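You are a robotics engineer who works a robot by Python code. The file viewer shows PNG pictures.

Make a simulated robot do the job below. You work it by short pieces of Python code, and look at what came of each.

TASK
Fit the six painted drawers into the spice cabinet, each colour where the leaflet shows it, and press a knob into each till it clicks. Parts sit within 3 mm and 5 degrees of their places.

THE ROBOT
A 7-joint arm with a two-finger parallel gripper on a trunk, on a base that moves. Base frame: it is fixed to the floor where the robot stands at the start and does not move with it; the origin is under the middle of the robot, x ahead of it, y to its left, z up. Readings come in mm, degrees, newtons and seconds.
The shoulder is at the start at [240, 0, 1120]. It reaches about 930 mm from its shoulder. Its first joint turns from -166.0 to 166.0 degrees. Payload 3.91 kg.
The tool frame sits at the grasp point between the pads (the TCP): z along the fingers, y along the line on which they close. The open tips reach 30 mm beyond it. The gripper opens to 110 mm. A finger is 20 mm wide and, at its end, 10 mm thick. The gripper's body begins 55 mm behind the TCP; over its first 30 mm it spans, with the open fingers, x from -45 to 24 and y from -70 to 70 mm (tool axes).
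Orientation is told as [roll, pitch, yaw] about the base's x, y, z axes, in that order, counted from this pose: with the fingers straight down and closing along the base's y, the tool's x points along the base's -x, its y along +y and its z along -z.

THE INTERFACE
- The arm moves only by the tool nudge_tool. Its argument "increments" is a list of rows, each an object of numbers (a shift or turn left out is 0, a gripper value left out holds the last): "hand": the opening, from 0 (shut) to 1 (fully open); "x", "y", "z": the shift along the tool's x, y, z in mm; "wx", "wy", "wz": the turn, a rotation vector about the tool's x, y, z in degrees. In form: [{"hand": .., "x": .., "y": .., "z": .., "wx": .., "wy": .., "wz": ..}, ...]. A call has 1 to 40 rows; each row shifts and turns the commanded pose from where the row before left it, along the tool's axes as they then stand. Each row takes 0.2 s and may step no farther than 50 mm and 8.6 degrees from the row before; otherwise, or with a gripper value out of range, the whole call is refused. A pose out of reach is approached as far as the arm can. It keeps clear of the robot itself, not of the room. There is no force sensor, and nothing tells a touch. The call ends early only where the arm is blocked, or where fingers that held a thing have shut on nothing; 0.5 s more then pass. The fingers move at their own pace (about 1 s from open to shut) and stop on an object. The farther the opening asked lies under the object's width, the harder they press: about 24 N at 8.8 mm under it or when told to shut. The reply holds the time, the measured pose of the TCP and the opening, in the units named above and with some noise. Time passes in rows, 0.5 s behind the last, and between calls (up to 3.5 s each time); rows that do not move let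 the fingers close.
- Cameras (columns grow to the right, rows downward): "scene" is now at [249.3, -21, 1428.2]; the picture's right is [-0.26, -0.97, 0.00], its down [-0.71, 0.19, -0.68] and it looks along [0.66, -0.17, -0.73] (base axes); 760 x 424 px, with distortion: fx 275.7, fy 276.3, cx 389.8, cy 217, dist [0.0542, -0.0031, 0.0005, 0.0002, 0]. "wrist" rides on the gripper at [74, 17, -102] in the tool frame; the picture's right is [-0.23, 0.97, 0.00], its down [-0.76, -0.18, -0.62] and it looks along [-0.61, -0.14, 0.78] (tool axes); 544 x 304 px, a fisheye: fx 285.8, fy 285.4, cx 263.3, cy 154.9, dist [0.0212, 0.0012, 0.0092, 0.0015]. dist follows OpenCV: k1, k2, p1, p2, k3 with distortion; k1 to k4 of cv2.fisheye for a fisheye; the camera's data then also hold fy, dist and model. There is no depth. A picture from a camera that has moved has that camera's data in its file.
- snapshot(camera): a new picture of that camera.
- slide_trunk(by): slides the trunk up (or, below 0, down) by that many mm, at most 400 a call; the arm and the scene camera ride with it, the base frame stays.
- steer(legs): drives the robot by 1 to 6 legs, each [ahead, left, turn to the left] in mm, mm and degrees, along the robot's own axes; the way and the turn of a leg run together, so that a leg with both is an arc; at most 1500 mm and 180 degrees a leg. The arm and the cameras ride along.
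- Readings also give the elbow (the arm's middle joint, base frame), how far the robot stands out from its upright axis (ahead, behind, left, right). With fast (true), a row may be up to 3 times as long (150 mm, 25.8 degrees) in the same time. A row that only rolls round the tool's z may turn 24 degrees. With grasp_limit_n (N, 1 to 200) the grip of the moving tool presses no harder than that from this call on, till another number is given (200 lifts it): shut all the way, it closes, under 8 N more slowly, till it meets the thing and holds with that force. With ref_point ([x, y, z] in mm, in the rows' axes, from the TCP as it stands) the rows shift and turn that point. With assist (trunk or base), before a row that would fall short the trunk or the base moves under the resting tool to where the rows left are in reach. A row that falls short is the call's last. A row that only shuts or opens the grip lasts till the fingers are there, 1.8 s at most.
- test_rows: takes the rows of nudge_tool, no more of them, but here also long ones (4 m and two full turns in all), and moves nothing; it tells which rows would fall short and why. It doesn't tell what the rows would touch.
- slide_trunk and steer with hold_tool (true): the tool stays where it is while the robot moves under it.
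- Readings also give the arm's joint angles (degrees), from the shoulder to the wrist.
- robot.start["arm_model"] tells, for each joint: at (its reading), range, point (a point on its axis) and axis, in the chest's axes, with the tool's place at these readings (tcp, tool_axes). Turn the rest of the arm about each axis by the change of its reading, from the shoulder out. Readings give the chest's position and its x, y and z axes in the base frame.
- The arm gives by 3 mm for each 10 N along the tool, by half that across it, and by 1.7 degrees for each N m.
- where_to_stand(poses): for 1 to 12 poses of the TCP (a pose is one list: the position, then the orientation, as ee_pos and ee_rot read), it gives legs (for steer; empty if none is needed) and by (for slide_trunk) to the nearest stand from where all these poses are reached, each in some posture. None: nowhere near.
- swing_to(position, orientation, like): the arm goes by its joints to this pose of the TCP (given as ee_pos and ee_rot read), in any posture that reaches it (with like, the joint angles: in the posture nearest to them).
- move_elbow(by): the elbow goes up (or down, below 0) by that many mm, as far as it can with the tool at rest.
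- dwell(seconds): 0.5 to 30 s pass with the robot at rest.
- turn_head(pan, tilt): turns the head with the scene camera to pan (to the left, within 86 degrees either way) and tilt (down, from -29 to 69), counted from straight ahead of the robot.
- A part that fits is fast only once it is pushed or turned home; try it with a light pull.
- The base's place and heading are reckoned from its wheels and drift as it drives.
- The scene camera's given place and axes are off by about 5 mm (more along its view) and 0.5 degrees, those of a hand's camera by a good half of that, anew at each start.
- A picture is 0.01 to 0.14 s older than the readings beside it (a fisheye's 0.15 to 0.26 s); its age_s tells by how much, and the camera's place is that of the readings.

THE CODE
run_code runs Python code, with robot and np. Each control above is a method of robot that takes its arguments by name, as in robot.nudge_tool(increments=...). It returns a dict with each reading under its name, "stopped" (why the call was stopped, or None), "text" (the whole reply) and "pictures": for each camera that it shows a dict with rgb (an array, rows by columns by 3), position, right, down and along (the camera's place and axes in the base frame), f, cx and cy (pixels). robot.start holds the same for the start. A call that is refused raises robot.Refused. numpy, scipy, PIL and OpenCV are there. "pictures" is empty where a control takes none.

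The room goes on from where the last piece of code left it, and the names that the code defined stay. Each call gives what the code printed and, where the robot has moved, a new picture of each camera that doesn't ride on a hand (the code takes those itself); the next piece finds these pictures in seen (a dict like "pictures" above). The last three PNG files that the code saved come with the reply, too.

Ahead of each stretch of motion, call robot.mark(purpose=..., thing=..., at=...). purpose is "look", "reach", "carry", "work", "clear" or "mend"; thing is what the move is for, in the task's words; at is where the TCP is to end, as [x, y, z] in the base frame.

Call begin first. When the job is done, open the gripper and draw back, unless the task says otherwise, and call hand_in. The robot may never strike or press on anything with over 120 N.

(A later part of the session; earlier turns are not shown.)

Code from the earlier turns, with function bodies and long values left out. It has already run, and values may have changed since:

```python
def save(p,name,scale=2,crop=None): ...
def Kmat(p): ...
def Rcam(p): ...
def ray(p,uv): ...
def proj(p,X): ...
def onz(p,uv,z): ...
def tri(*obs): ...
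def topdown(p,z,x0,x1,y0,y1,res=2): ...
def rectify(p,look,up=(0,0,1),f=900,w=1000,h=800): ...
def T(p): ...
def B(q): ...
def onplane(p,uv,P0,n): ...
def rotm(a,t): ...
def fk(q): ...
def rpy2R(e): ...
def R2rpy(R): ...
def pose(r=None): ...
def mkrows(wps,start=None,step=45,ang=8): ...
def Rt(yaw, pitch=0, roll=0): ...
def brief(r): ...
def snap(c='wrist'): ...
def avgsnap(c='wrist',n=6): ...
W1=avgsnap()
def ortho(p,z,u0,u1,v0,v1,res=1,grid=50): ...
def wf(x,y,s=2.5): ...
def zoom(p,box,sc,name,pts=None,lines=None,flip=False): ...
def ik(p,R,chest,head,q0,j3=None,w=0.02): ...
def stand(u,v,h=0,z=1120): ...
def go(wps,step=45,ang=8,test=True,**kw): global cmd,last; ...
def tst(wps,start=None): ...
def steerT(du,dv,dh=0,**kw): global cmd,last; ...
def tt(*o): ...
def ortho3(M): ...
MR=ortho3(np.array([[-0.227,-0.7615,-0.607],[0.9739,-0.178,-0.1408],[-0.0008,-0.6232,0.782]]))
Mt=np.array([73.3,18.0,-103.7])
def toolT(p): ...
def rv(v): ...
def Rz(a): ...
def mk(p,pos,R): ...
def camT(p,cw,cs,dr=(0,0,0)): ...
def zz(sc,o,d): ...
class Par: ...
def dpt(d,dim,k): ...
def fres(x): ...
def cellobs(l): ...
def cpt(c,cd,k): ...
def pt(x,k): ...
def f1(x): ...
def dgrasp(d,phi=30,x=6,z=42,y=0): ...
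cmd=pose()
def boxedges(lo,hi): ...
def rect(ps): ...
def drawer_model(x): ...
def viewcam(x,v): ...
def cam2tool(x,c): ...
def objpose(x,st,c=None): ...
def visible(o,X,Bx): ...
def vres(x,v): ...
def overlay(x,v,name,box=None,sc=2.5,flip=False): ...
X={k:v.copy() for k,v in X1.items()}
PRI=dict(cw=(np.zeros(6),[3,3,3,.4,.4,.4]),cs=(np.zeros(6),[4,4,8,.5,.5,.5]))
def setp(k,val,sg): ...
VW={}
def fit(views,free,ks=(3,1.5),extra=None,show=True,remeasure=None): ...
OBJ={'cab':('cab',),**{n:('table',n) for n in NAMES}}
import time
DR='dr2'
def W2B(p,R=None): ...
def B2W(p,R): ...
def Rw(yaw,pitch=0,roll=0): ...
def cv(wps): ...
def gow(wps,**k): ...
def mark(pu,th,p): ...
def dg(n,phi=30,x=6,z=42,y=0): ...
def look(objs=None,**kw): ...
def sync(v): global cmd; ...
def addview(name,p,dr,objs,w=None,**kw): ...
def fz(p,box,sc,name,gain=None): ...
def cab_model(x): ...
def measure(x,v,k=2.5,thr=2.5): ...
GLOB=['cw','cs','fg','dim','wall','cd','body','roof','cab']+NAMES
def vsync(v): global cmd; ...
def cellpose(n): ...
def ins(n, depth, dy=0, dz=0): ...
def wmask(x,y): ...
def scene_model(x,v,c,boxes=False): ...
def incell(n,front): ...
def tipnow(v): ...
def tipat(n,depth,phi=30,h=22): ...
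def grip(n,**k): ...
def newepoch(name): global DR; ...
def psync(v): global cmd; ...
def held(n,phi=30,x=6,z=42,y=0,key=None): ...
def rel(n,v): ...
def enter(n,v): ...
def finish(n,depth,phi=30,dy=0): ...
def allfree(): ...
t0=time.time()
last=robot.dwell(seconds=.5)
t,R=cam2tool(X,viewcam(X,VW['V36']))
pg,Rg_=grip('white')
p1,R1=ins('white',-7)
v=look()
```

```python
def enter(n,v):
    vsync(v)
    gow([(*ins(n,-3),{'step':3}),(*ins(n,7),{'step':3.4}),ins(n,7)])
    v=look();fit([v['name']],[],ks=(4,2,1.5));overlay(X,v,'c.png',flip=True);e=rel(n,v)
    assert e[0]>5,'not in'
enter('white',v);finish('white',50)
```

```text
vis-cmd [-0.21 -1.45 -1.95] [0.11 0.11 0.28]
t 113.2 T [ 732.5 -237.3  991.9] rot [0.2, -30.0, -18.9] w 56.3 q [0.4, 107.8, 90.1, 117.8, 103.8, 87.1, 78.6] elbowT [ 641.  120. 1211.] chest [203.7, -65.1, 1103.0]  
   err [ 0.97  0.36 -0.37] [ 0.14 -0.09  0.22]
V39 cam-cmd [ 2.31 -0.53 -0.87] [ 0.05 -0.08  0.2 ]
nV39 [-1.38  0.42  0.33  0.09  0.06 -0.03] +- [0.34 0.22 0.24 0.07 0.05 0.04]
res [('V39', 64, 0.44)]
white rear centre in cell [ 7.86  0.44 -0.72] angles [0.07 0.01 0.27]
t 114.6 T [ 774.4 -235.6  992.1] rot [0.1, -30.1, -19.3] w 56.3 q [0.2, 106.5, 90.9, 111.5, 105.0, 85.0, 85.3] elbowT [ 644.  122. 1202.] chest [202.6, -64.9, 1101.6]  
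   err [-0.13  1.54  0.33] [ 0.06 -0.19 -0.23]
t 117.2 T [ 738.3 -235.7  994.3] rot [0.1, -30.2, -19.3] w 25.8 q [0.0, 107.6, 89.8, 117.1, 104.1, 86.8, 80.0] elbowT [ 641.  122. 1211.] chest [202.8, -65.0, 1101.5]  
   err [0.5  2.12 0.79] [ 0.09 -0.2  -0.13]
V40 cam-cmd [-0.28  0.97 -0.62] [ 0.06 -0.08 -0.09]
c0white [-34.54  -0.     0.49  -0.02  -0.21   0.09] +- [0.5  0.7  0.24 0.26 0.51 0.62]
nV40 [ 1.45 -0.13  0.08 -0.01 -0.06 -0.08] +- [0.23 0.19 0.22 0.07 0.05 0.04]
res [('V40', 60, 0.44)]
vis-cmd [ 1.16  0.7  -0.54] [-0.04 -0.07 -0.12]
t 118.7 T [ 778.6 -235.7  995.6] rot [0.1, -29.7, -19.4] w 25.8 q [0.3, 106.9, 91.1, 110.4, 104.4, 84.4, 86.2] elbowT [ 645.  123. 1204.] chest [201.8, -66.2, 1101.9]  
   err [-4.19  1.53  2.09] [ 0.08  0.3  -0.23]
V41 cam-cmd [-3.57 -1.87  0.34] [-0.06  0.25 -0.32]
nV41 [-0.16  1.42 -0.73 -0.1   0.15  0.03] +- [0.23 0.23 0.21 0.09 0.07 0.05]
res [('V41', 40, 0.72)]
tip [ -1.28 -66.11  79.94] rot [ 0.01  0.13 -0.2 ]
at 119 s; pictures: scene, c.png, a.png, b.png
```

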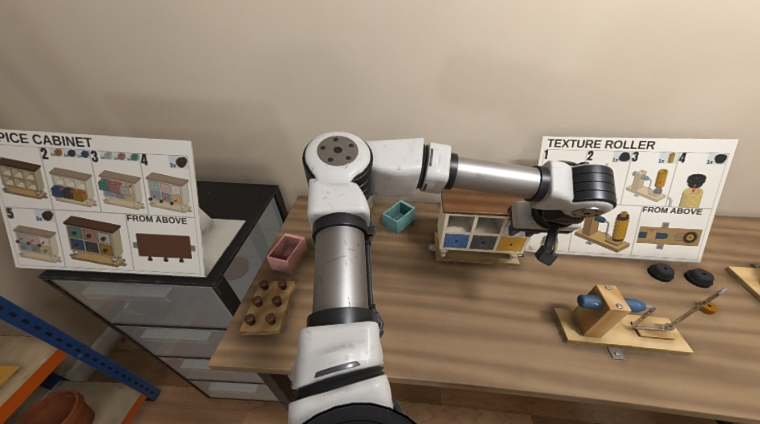

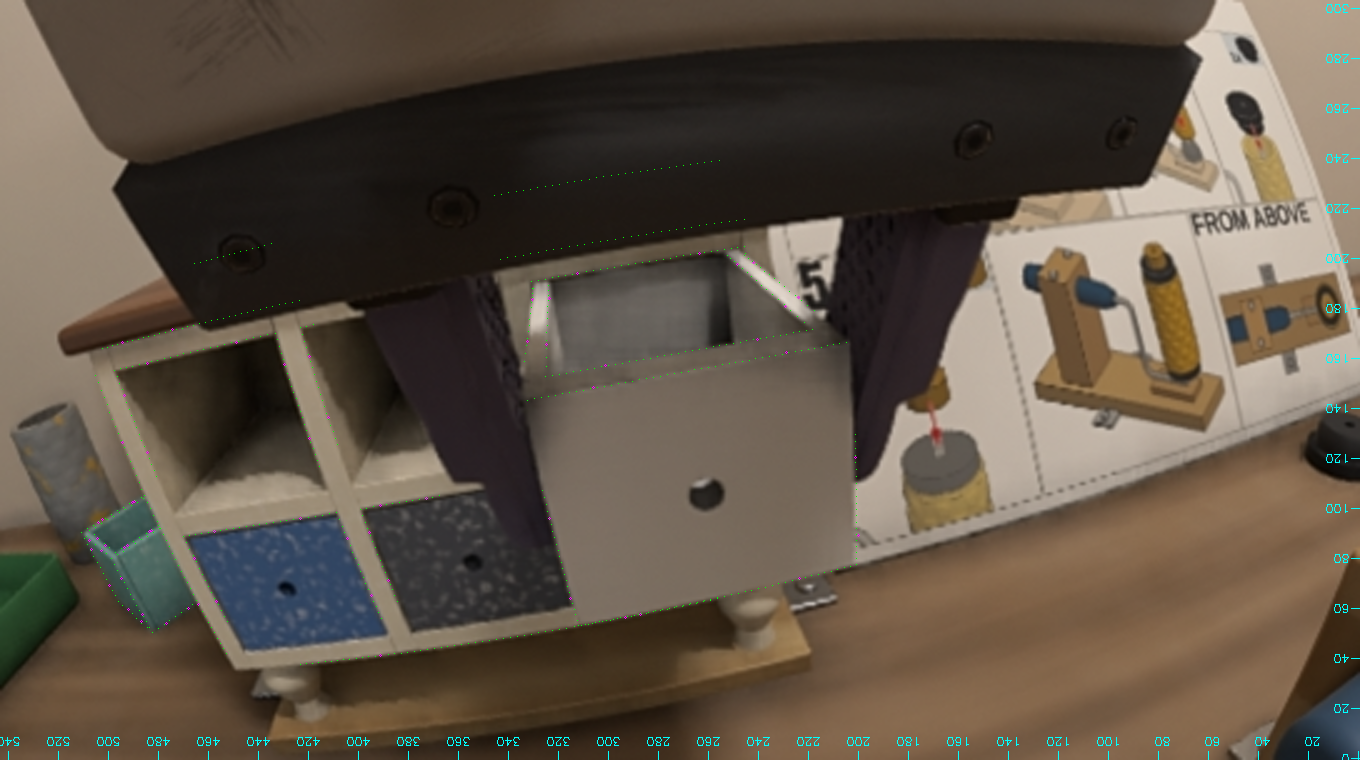

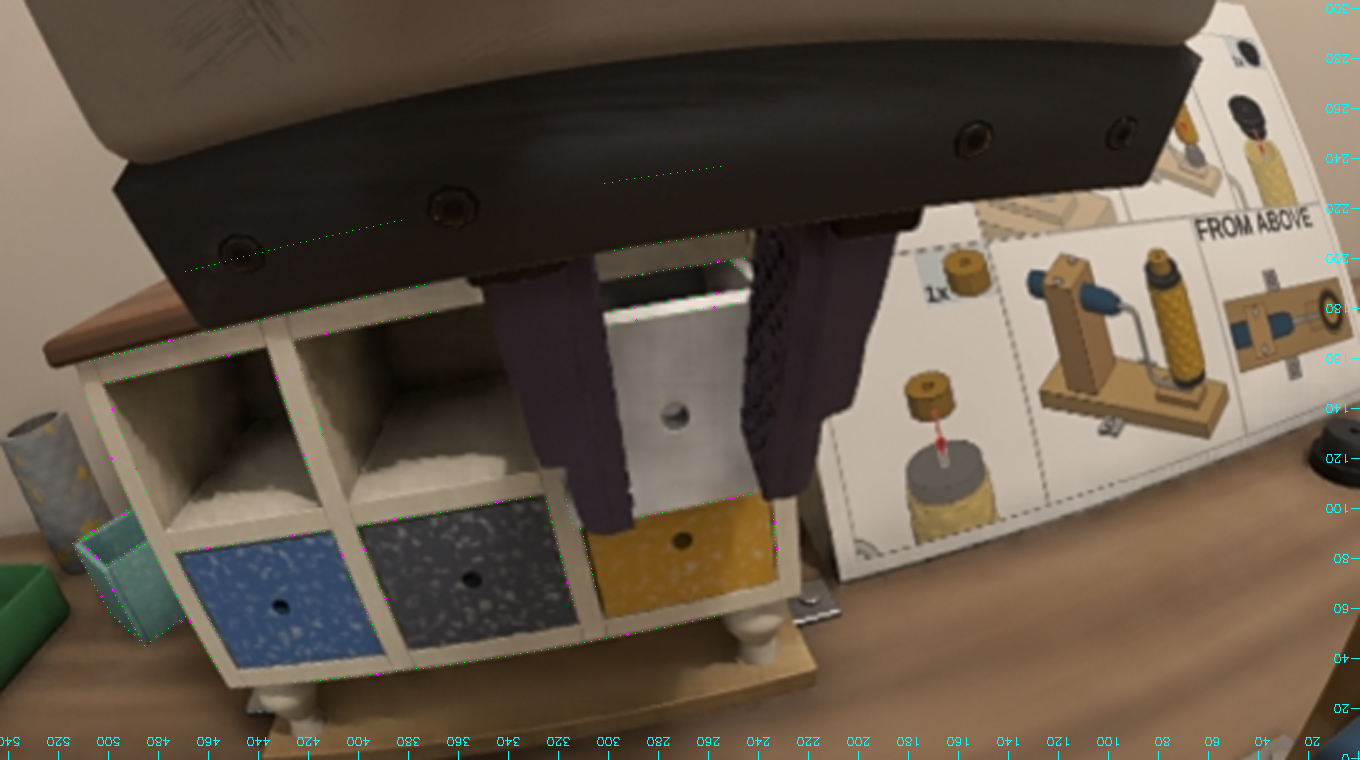

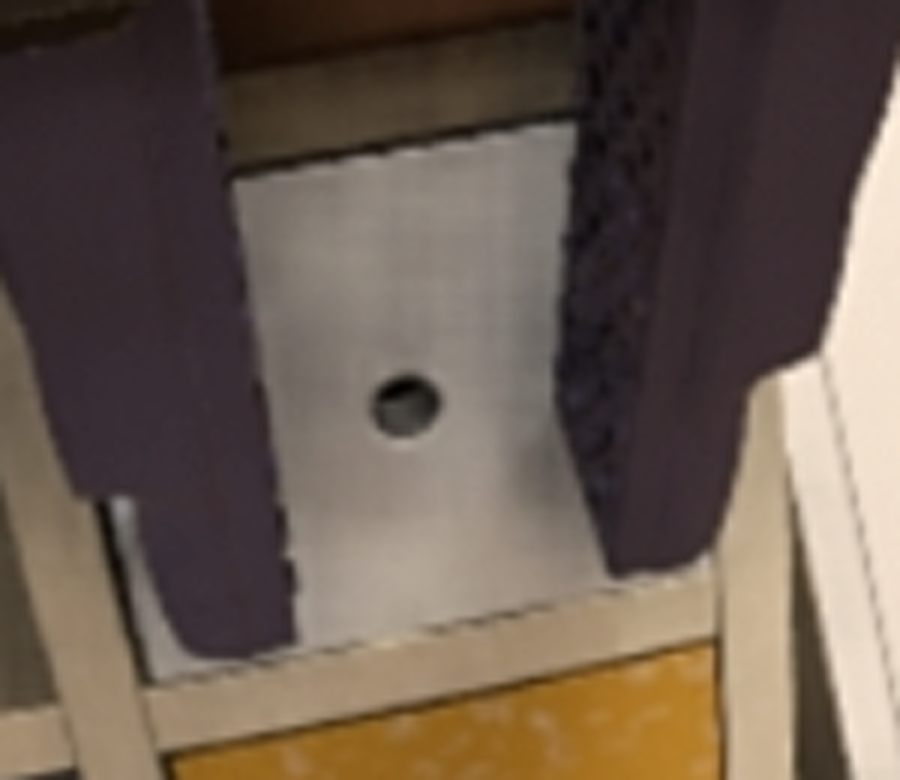

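```python
gk=dict(phi=20,x=8,z=44)
pg,Rg_=dg('pink',**gk);pre=dg('pink',phi=20,x=3,z=94)[0]
wp=[([748,-240,1000],Rw(4,28),{'step':18}),([730,0,1010],Rw(85,8),{'hand':68}),(pre+[0,-4,12],Rg_),(pre,Rg_,{'step':7}),(pre,Rg_),(pre,Rg_)]
tst(cv(wp+[(pg,Rg_)]))
mark('reach','pink drawer',pg)
gow(wp,ang=8.5)
v=look();fit([v['name']],['pink'],ks=(8,4,2,1.5));overlay(X,v,'b.png',flip=True)
```

```text
30 every row is in reach
t 124.2 T [809.2 315.6 936. ] rot [0.0, -20.0, 149.5] w 67.9 q [-39.5, 101.5, 102.5, 70.6, 75.4, 102.4, 1.5] elbowT [ 517.  324. 1168.] chest [203.3, -63.8, 1102.1]  
   err [-0.31 -0.47  2.08] [ 0.   -0.    0.31]
V42 cam-cmd [-0.48  0.06  0.08] [0.04 0.03 0.22]
pink [816.24 312.68 168.9 ] +- [1.02 1.07 0.22]
nV42 [ 0.01 -0.13  0.15 -0.02  0.03  0.03] +- [0.98 0.98 0.35 0.1  0.16 0.15]
res [('V42', 22, 0.31)]
at 124 s; pictures: scene, b.png
```

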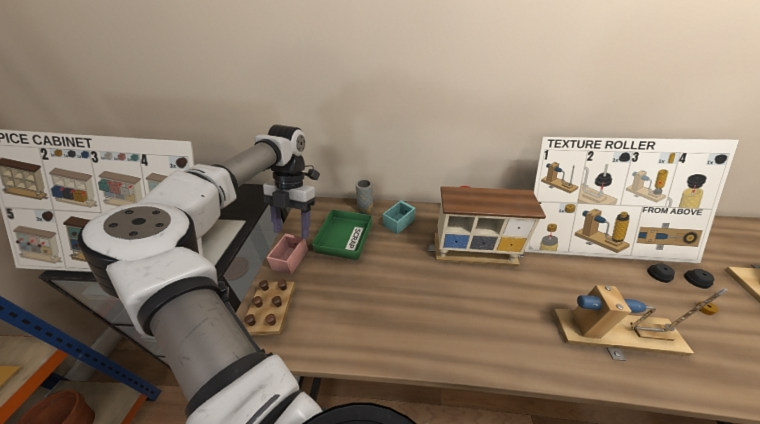

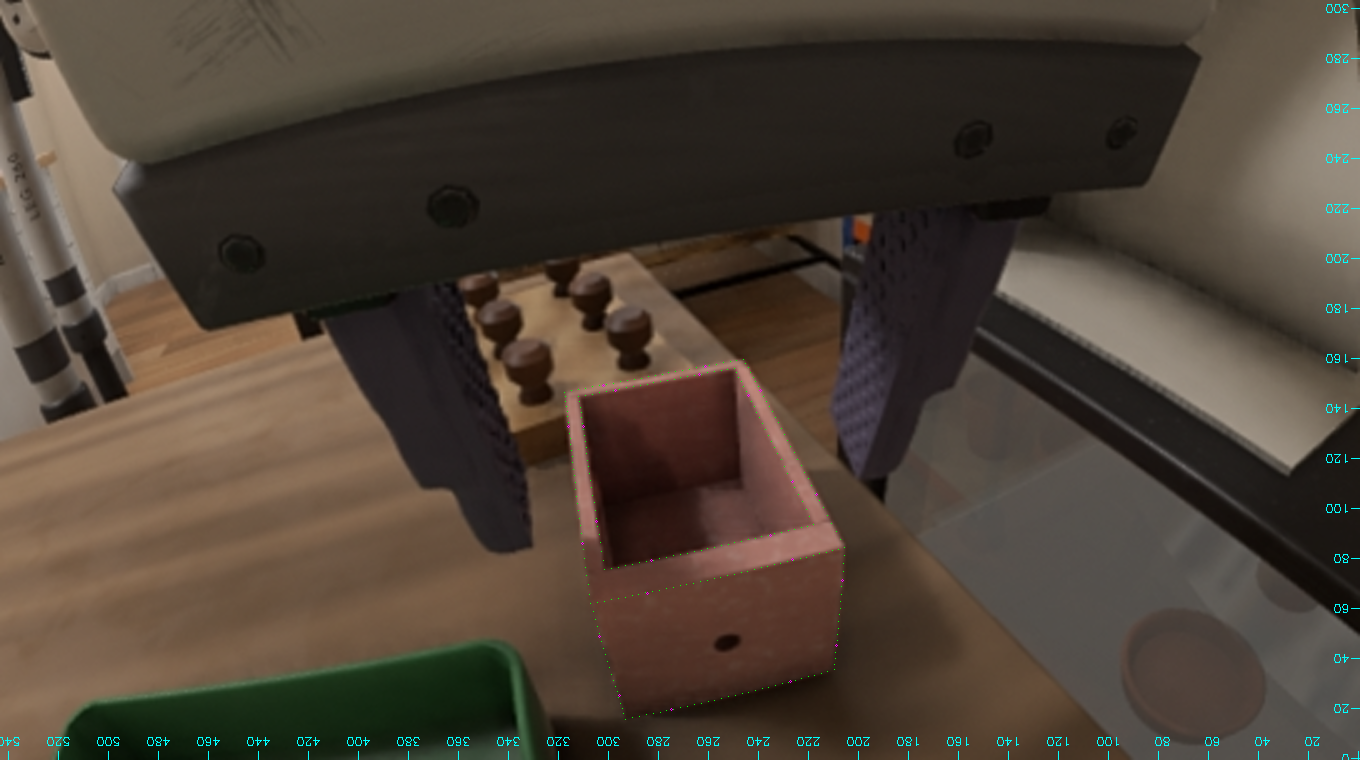

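```python
c=viewcam(X,v);c7=viewcam(X,VW['W7'])
Xr,e=tri((c,wf(508,647)),(c7,(236,122.5)));print(Xr,e)
d=X['pink'];loc=lambda P:(P-[d[0],d[1],X['dim'][3]])@Rz(d[2])
print(loc(onz(c,[wf(500,640),wf(518,658),wf(525,700),wf(534,755)],Xr[2])))
ct=mk(W1,Mt+X['cw'][:3],rv(X['cw'][3:6])@MR)
print(onplane(ct,[(328,88),(337,112),(348,112.5),(378,181)],np.array([10.,0,0]),np.array([1.,0,0]))-[0,21.8,0])
```

```text
[803.  263.1 873.1] [2.0, 0.7]
[[  6.59  52.02  33.18]
 [  0.42  47.88  33.18]
 [-11.46  46.83  33.18]
 [-25.57  45.76  33.18]]
[[ 10.    10.68  24.43]
 [ 10.    10.02   1.17]
 [ 10.    14.34  -0.71]
 [ 10.    14.1  -41.66]]
at 124 s; pictures: none, as the robot has not moved
```

```python
psync(v)
pg,Rg_=grip('pink',**gk);assert 53<last['grip_width']<59
p1,R1=ins('pink',-7)
mark('carry','pink drawer',ins('pink',52)[0])
gow([(pg+[0,0,44],Rg_,{'step':15}),(pg+[-10,-10,85],Rw(162,20)),([700,60,995],Rw(85,20)),([695,-165,997],Rw(6,20)),(p1+[-6,0,0],R1,{'step':12}),(p1,R1,{'step':3}),(p1,R1)],ang=8.5)
v=look();fit([v['name']],['hpink'],ks=(6,3,2,1.5));overlay(X,v,'b.png',(130,20,460,230),4.5,flip=True);rel('pink',v)
```

```text
vis-cmd [-0.51 -0.11  0.28] [0.01 0.06 0.23]
t 126.8 T [804.3 318.8 884.8] rot [0.0, -20.0, 149.5] w 56.2 q [-39.8, 97.8, 105.0, 71.3, 78.0, 98.5, 1.2] elbowT [ 517.  331. 1144.] chest [203.3, -63.8, 1102.1]  
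   err [ 0.16 -0.54  0.88] [-0.   0.  -0.1]
t 132.9 T [ 717.8 -171.4  995.7] rot [-0.1, -20.1, -18.8] w 56.2 q [-11.5, 106.6, 85.0, 122.1, 93.4, 86.4, 86.5] elbowT [ 620.  187. 1206.] chest [203.4, -63.8, 1102.1]  
   err [0.15 0.7  0.29] [-0.09 -0.1   0.28]
V43 cam-cmd [ 0.25 -0.52 -0.83] [0.02 0.02 0.22]
hpink [ 0.51 -0.08 -0.24 -0.01  0.28  0.07] +- [0.19 0.1  0.14 0.17 0.17 0.15]
nV43 [-0.82 -0.03  0.33 -0.08  0.15  0.02] +- [0.49 0.25 0.51 0.1  0.07 0.09]
res [('V43', 54, 0.31)]
pink rear centre in cell [-6.76  0.26 -0.86] angles [0.09 0.19 0.4 ]
at 133 s; pictures: scene, b.png
```

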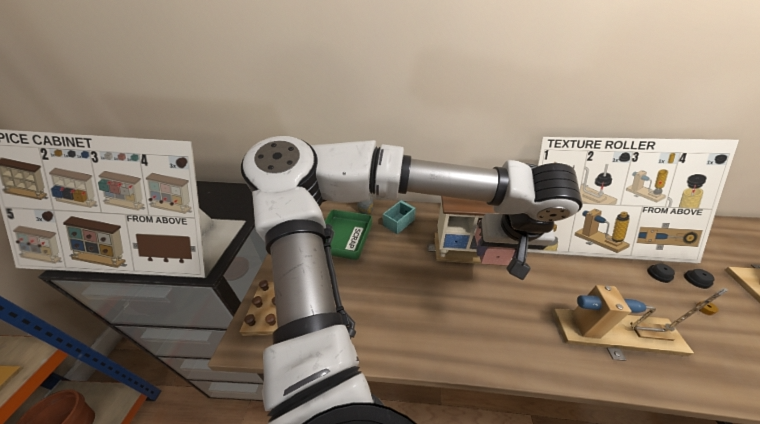

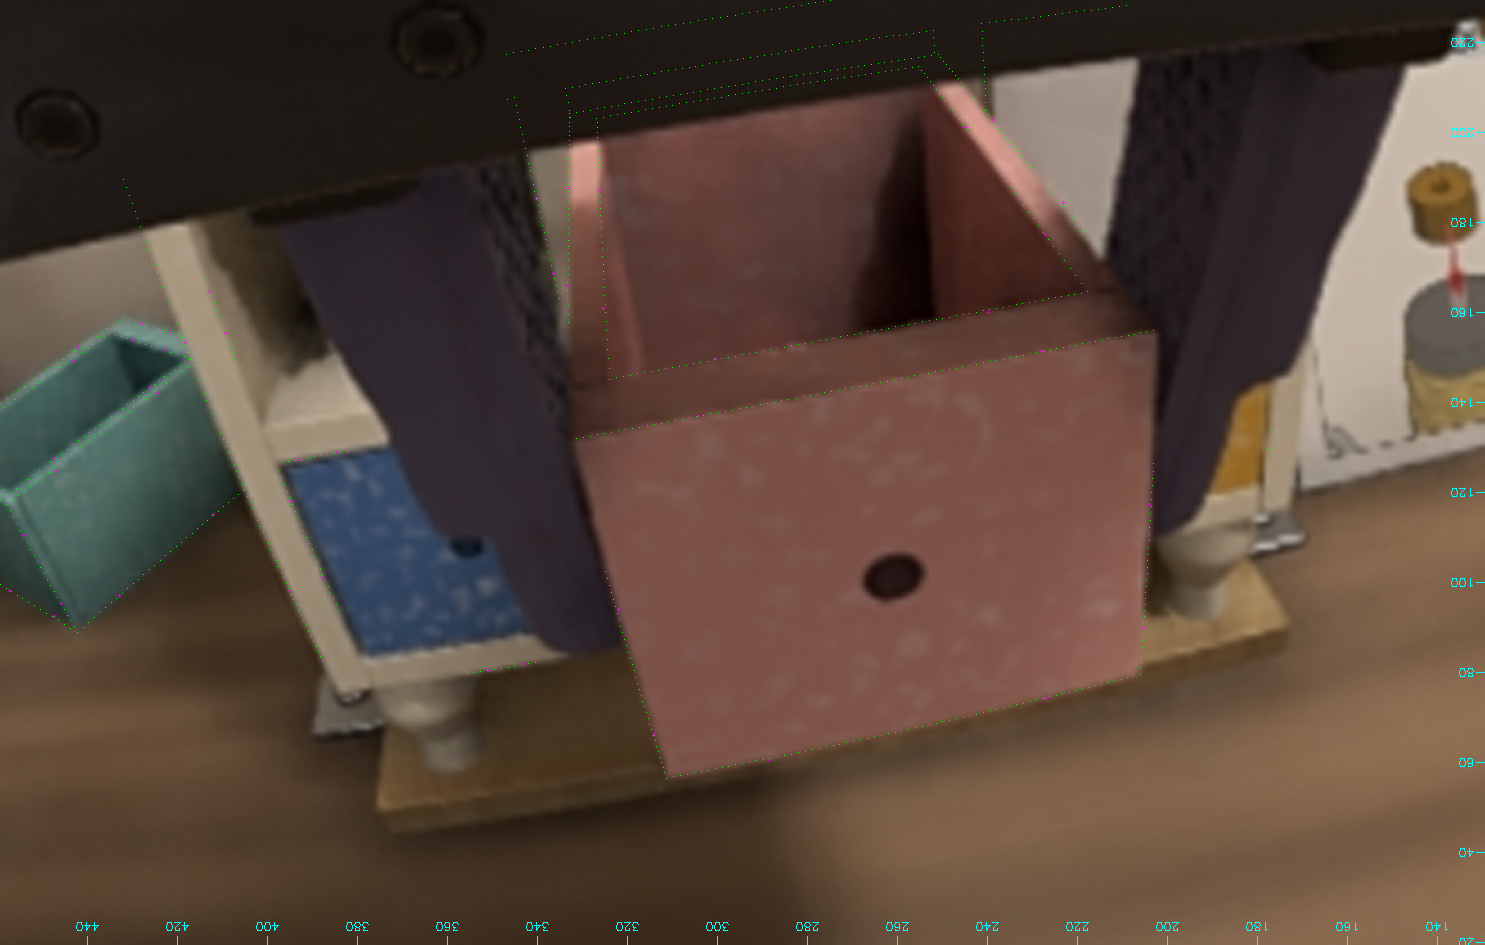

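```python
enter('pink',v);finish('pink',53)
```

```text
vis-cmd [-0.42 -0.26 -0.32] [ 0.1  -0.09  0.33]
t 134.2 T [ 731.6 -170.6  996.6] rot [0.0, -20.0, -19.3] w 56.2 q [-11.3, 106.3, 85.4, 119.9, 93.7, 85.9, 89.0] elbowT [ 621.  188. 1206.] chest [203.4, -63.8, 1102.1]  
   err [0.71 1.31 0.92] [-0.01  0.28 -0.11]
V44 cam-cmd [ 0.3  -0.63  0.61] [-0.04  0.3  -0.17]
nV44 [-1.96 -0.21 -0.21 -0.02  0.13  0.04] +- [0.27 0.25 0.36 0.09 0.06 0.07]
res [('V44', 56, 0.48)]
pink rear centre in cell [ 5.32 -0.64  0.13] angles [ 0.06  0.25 -0.08]
t 135.6 T [ 776.7 -171.   996.4] rot [0.0, -20.2, -19.2] w 56.2 q [-10.0, 105.4, 87.3, 112.0, 94.7, 84.5, 95.6] elbowT [ 625.  180. 1200.] chest [203.2, -63.7, 1102.1]  
   err [-0.17  0.32  1.22] [-0.01  0.08 -0.01]
t 138.1 T [ 740.6 -172.1  994.8] rot [-0.2, -30.0, -19.2] w 26.1 q [-11.5, 108.2, 88.1, 124.1, 103.9, 83.8, 83.3] elbowT [ 619.  187. 1215.] chest [203.3, -63.8, 1102.1]  
   err [ 0.61 -0.29  1.29] [-0.17 -0.   -0.18]
V45 cam-cmd [ 1.41 -1.36 -0.17] [-0.17  0.08 -0.27]
c0pink [-32.14  -0.46   0.3   -0.03  -0.03   0.14] +- [0.41 0.18 0.19 0.26 0.41 0.56]
nV45 [-0.25  0.29 -0.12  0.    0.12 -0.01] +- [0.18 0.21 0.21 0.06 0.05 0.03]
res [('V45', 64, 0.52)]
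vis-cmd [ 1.2  -0.82 -0.27] [-0.13  0.06 -0.15]
t 139.6 T [ 778.8 -171.   994.2] rot [-0.2, -29.6, -19.4] w 26.1 q [-10.9, 106.8, 88.9, 117.8, 104.4, 82.5, 89.2] elbowT [ 622.  186. 1206.] chest [201.5, -65.1, 1101.3]  
   err [-3.2   0.31  0.69] [-0.18  0.4  -0.38]
V46 cam-cmd [-3.95 -1.55  0.7 ] [-0.21  0.4  -0.31]
nV46 [ 0.39  1.01 -1.11 -0.01  0.13  0.02] +- [0.2  0.27 0.2  0.09 0.08 0.04]
res [('V46', 36, 0.53)]
tip [-1.28 -0.36 79.66] rot [-0.15  0.36 -0.21]
at 140 s; pictures: scene, c.png, a.png, b.png
```

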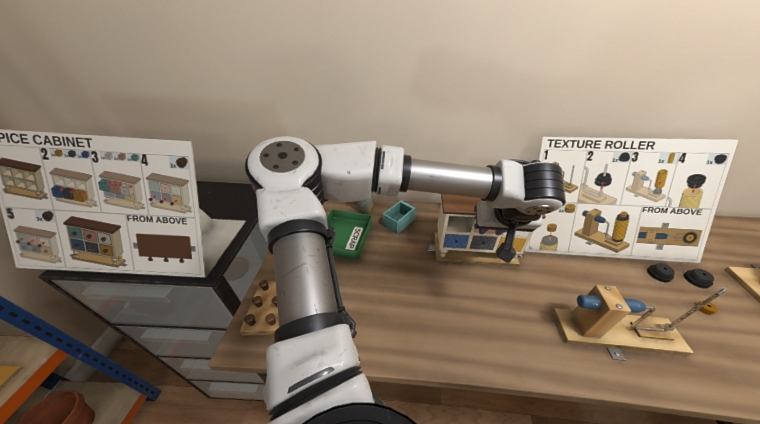

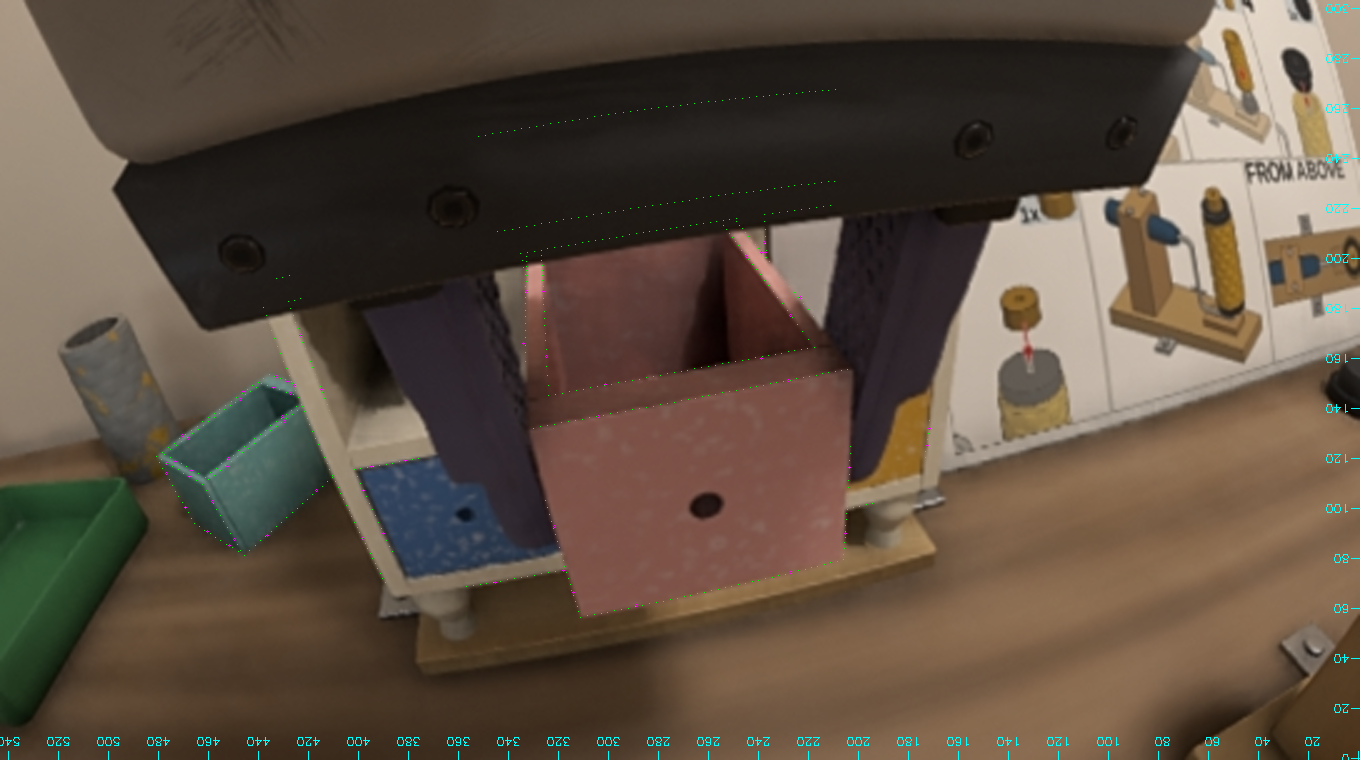

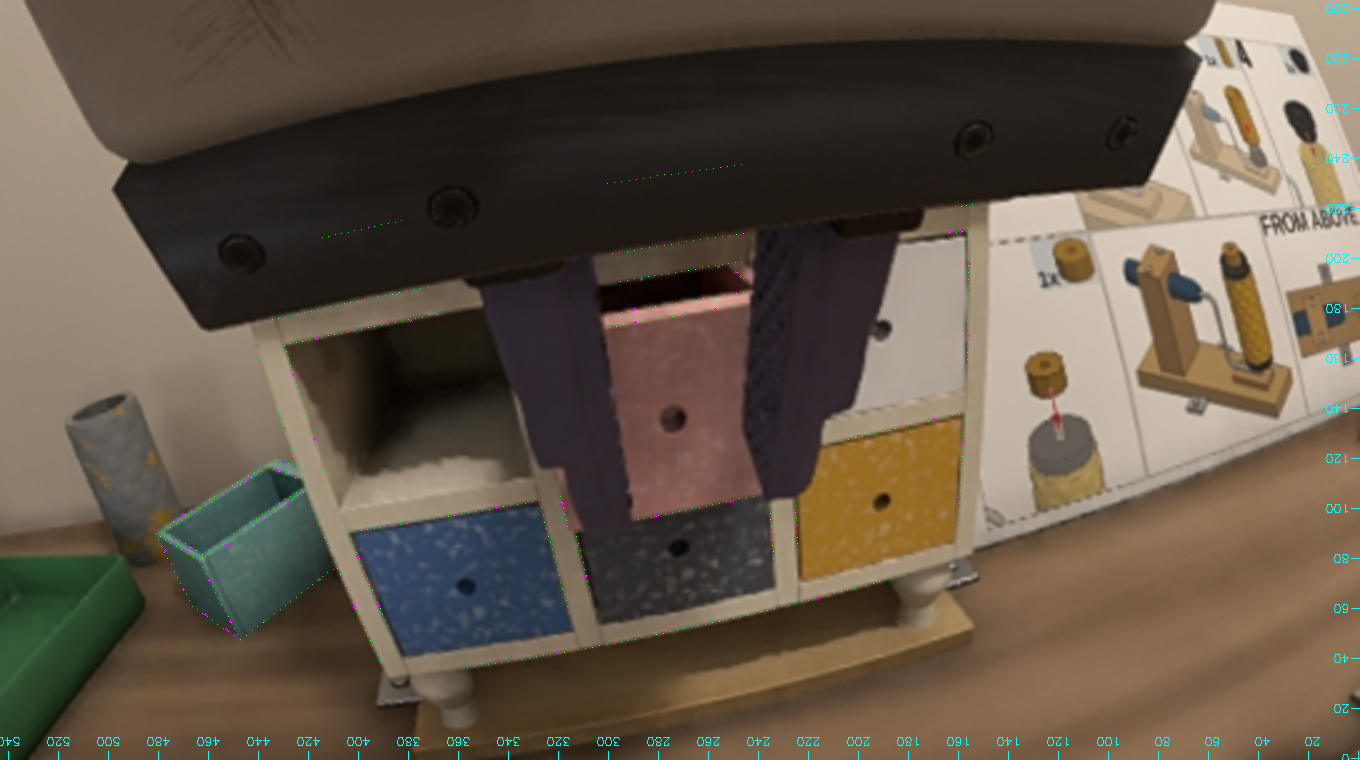

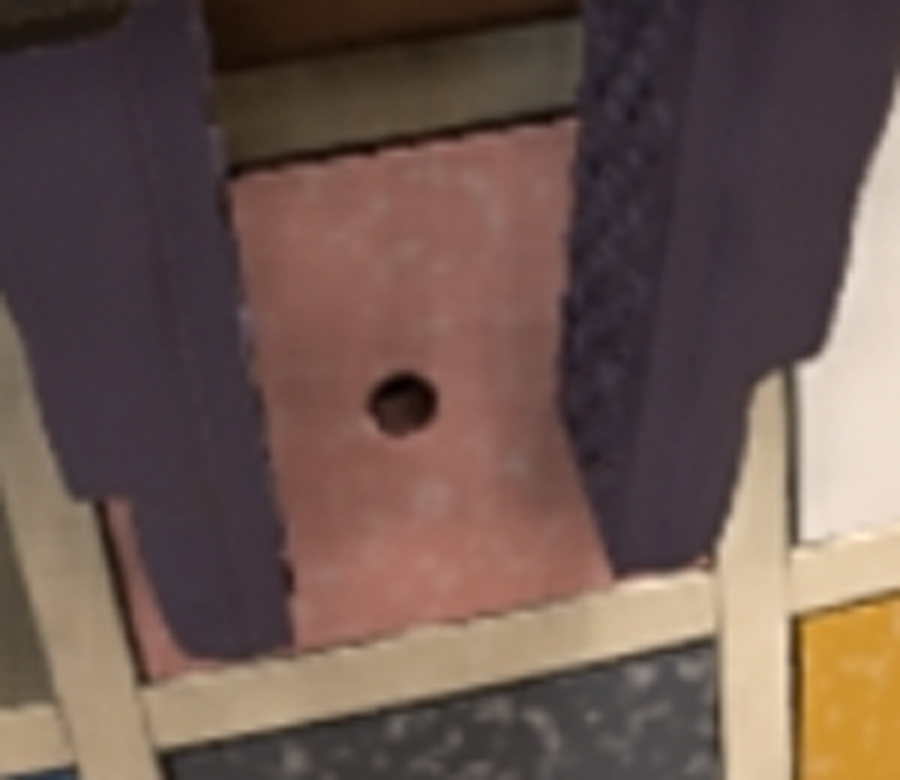

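```python
gk=dict(phi=-8,x=15,z=44)
pg,Rg_=dg('green',**gk);pre=dg('green',phi=-8,x=19,z=96)[0]
hs=np.array([Mt+MR@np.array([a,b,c_]) for a in(-17,17) for b in(-17,17) for c_ in(0,-34)]);print((hs@Rg_.T+pg).max(0),(hs@Rg_.T+pg).min(0))
wp=[([748,-174,1000],Rw(4,28),{'step':18}),([745,20,1005],Rw(70,5),{'hand':72}),([880,45,1000],Rw(128,-8)),(pre+[-5,2,14],Rg_),(pre,Rg_,{'step':8}),(pre,Rg_),(pre,Rg_)]
tst(cv(wp+[(pg,Rg_)]))
mark('reach','green drawer',pg)
gow(wp,ang=8.5)
v=look();fit([v['name']],[],ks=(8,4,2,1.5));overlay(X,v,'b.png',flip=True)
```

```text
[1031.96   -6.02 1035.23] [976.11 -63.76 987.6 ]
28 every row is in reach
t 144.7 T [957.2  31.  935.6] rot [0.1, 8.0, 124.2] w 72.2 q [-16.6, 96.2, 92.8, 70.8, 82.8, 81.3, 1.7] elbowT [ 617.  224. 1140.] chest [202.0, -65.2, 1101.3]  
   err [-0.47  1.14 -0.32] [-0.08  0.06 -0.07]
V47 cam-cmd [ 0.24  3.18 -0.07] [-0.04 -0.04 -0.26]
nV47 [-0.04 -2.61  0.57  0.06  0.2  -0.03] +- [0.39 0.4  0.32 0.12 0.13 0.11]
res [('V47', 22, 0.28)]
at 145 s; pictures: scene, b.png
```

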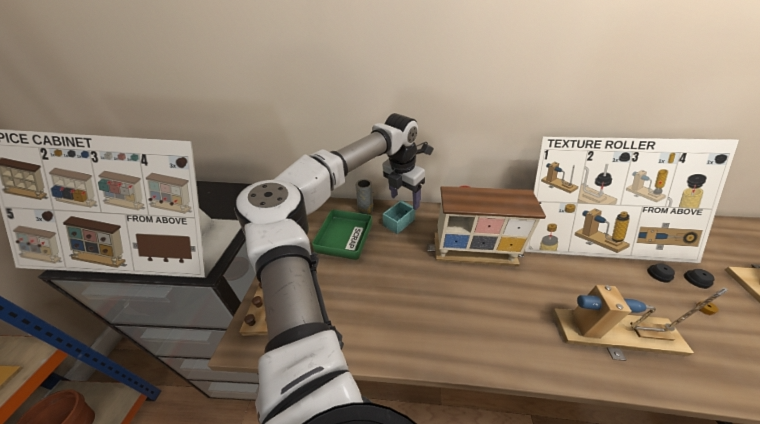

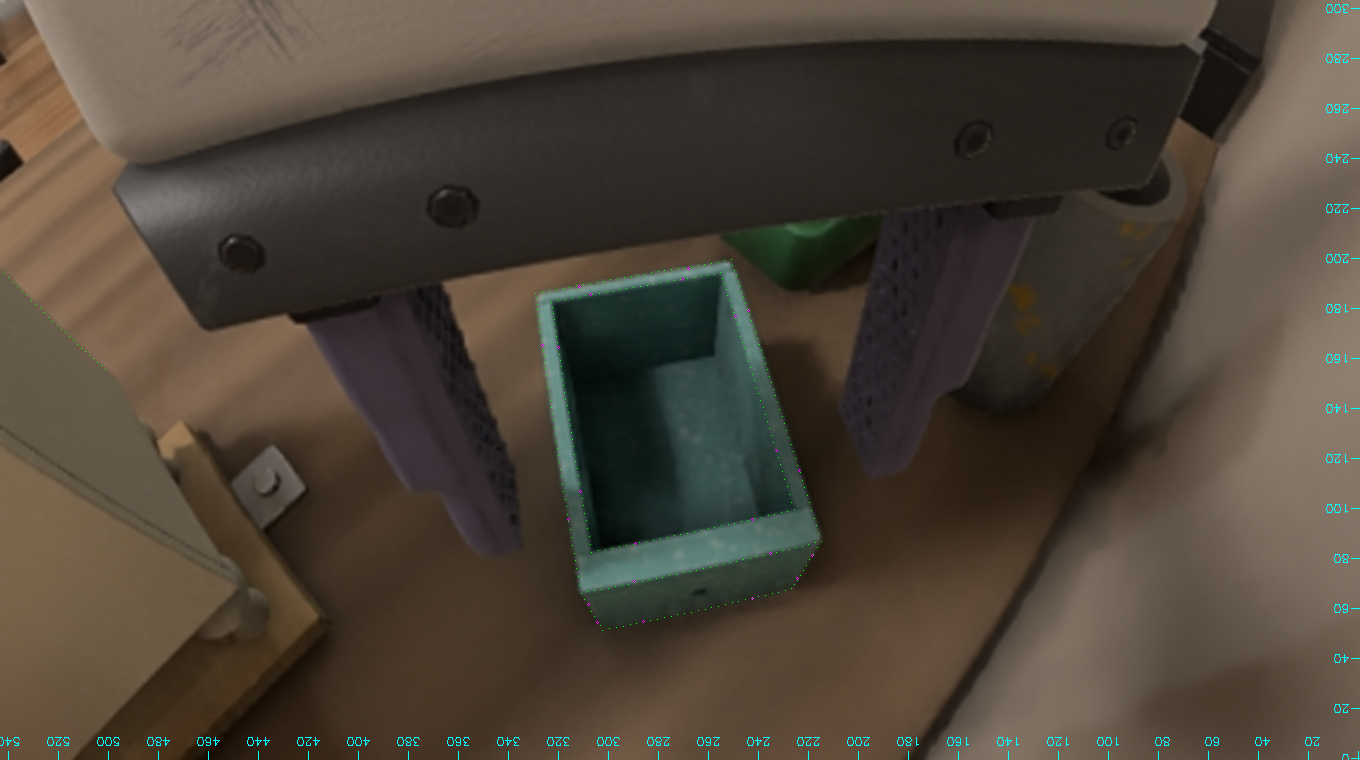

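```python
psync(v)
pg,Rg_=grip('green',**gk);assert 53<last['grip_width']<59
p1,R1=ins('green',-7)
mark('carry','green drawer',ins('green',51)[0])
gow([(pg+[-4,3,30],Rg_,{'step':15}),([900,40,975],Rw(135,-8)),([725,10,995],Rw(65,-8)),([700,-98,997],Rw(6,-8)),(p1+[-6,0,0],R1,{'step':12}),(p1,R1,{'step':3}),(p1,R1)],ang=8.5)
v=look();fit([v['name']],['hgreen'],ks=(6,3,2,1.5));overlay(X,v,'b.png',flip=True);rel('green',v)
```

```text
vis-cmd [-0.02  0.19  0.43] [-0.19  0.03 -0.14]
t 147.2 T [961.   27.5 883.8] rot [0.1, 8.0, 124.1] w 56.4 q [-15.6, 92.3, 95.6, 69.7, 85.5, 77.4, 1.9] elbowT [ 621.  216. 1113.] chest [201.6, -66.6, 1100.7]  
   err [ 0.11 -0.03 -0.12] [-0.08  0.06 -0.17]
t 152.7 T [ 722.7 -104.8  994.5] rot [0.1, 7.7, -19.4] w 56.4 q [-17.5, 97.9, 81.3, 109.0, 72.1, 97.8, 105.6] elbowT [ 613.  227. 1157.] chest [201.7, -66.6, 1101.0]  
   err [-1.13  1.31 -0.91] [ 0.1 -0.3 -0.3]
V48 cam-cmd [-2.72  1.59 -0.95] [-0.06 -0.23 -0.21]
hgreen [ 1.35 -0.22 -0.63 -0.1  -0.12  0.11] +- [0.14 0.13 0.22 0.18 0.16 0.15]
nV48 [-0.11 -0.08  0.    0.01 -0.01  0.01] +- [0.81 0.88 1.   0.16 0.14 0.16]
res [('V48', 20, 0.17)]
green rear centre in cell [-8.45  1.2  -1.13] angles [-0.17 -0.34 -0.12]
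at 153 s; pictures: scene, b.png
```

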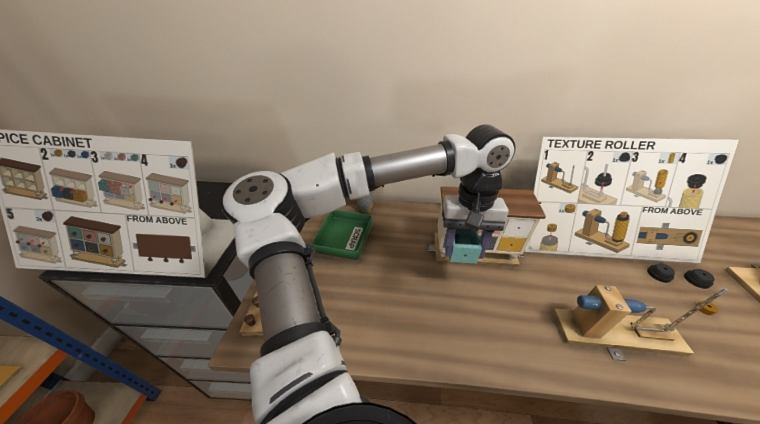

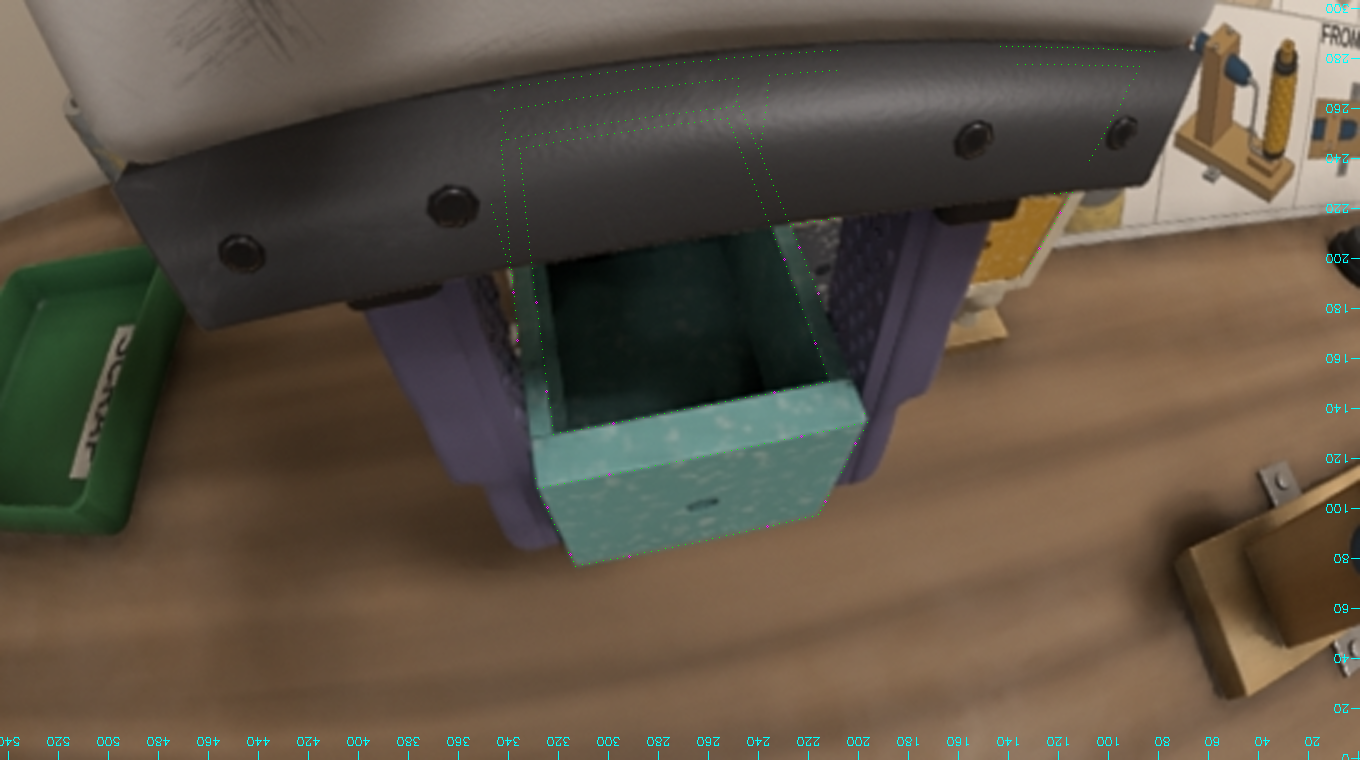

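```python
_objpose=objpose
def objpose(x,st,c=None):
    if st[0]=='handv': return _objpose(x,('hand',)+st[1:4],viewcam(x,VW[st[4]]))
    return _objpose(x,st,c)
sv=addview('S11',avgsnap('scene',8),DR,[('cab',),('handv',)+OBJ['green'][1:]+(v['name'],)],mask=lambda x,y:(y>232)|(x>508))
PRI['nS11']=(np.zeros(6),[1.5]*3+[.3]*3)
fit([v['name'],'S11'],['hgreen'],ks=(2,1.5));rel('green',v);overlay(X,sv,'a.png',(420,180,555,275),10)
```

```text
hgreen [ 1.34 -0.23 -0.61 -0.1  -0.12  0.13] +- [0.14 0.13 0.22 0.18 0.16 0.15]
nV48 [ 0.49 -1.24  0.91 -0.09 -0.02 -0.01] +- [0.55 0.49 0.65 0.15 0.13 0.15]
nS11 [ 0.32  0.2  -0.87 -0.01  0.05 -0.05] +- [1.27 1.24 1.27 0.13 0.11 0.2 ]
res [('V48', 22, 0.2), ('S11', 40, 0.39)]
green rear centre in cell [-7.66  0.01  0.01] angles [-0.2  -0.43 -0.08]
at 153 s; pictures: a.png
```

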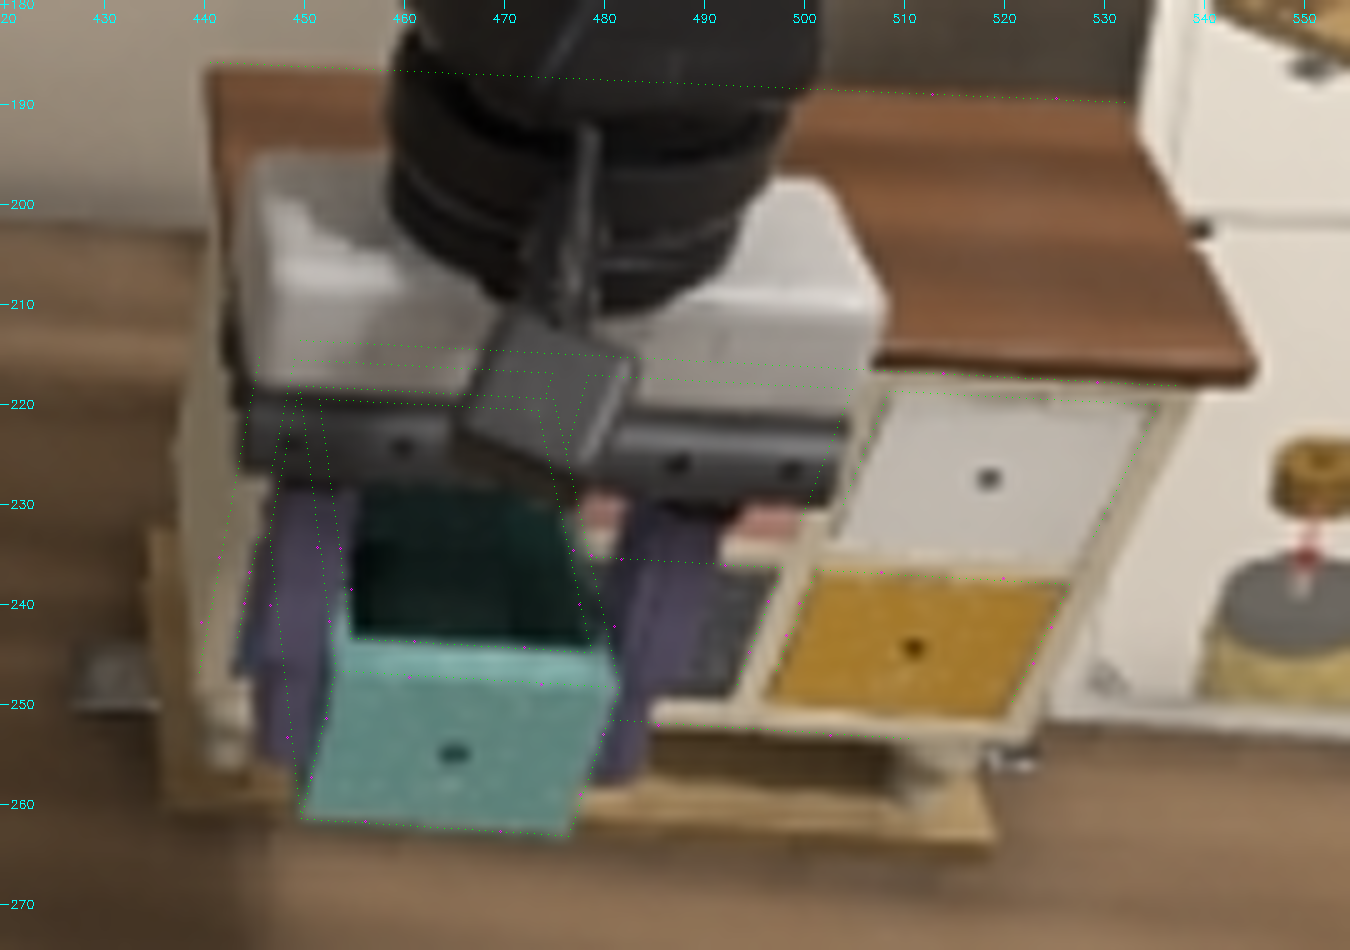

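```python
vsync(v)
k_=dict(dy=-.2,dz=.4)
gow([(*ins('green',-3,**k_),{'step':3}),(*ins('green',7,**k_),{'step':3.4}),ins('green',7,**k_)])
v=look();sv=addview('S12',avgsnap('scene',8),DR,[('cab',),('handv',)+OBJ['green'][1:]+(v['name'],)],mask=lambda x,y:(y>232)|(x>508))
fit([v['name'],'S12'],['hgreen'],ks=(3,1.5));rel('green',v);overlay(X,v,'a.png',flip=True)
```

```text
vis-cmd [-2.06  0.3   0.05] [-0.1  -0.31 -0.21]
t 154.0 T [ 738.  -104.5  997.1] rot [0.0, 8.3, -19.3] w 56.4 q [-16.6, 97.8, 81.6, 105.7, 72.2, 98.5, 107.9] elbowT [ 614.  222. 1154.] chest [201.7, -66.6, 1101.1]  
   err [1.42 1.53 0.71] [-0.1   0.18 -0.05]
V49 cam-cmd [ 0.47  0.42 -1.14] [-0.19  0.26  0.06]
hgreen [ 1.26 -0.18 -0.55 -0.1  -0.06  0.09] +- [0.13 0.12 0.2  0.18 0.15 0.15]
nV49 [-0.12  0.19  0.67  0.12 -0.04  0.18] +- [0.5  0.45 0.46 0.13 0.12 0.11]
nS12 [-0.35 -0.33 -0.68 -0.04  0.02 -0.15] +- [0.88 0.86 0.89 0.09 0.08 0.13]
res [('V49', 28, 0.32), ('S12', 38, 0.31)]
green rear centre in cell [ 6.94  0.17 -0.67] angles [-0.12  0.42 -0.16]
at 154 s; pictures: scene, a.png
```

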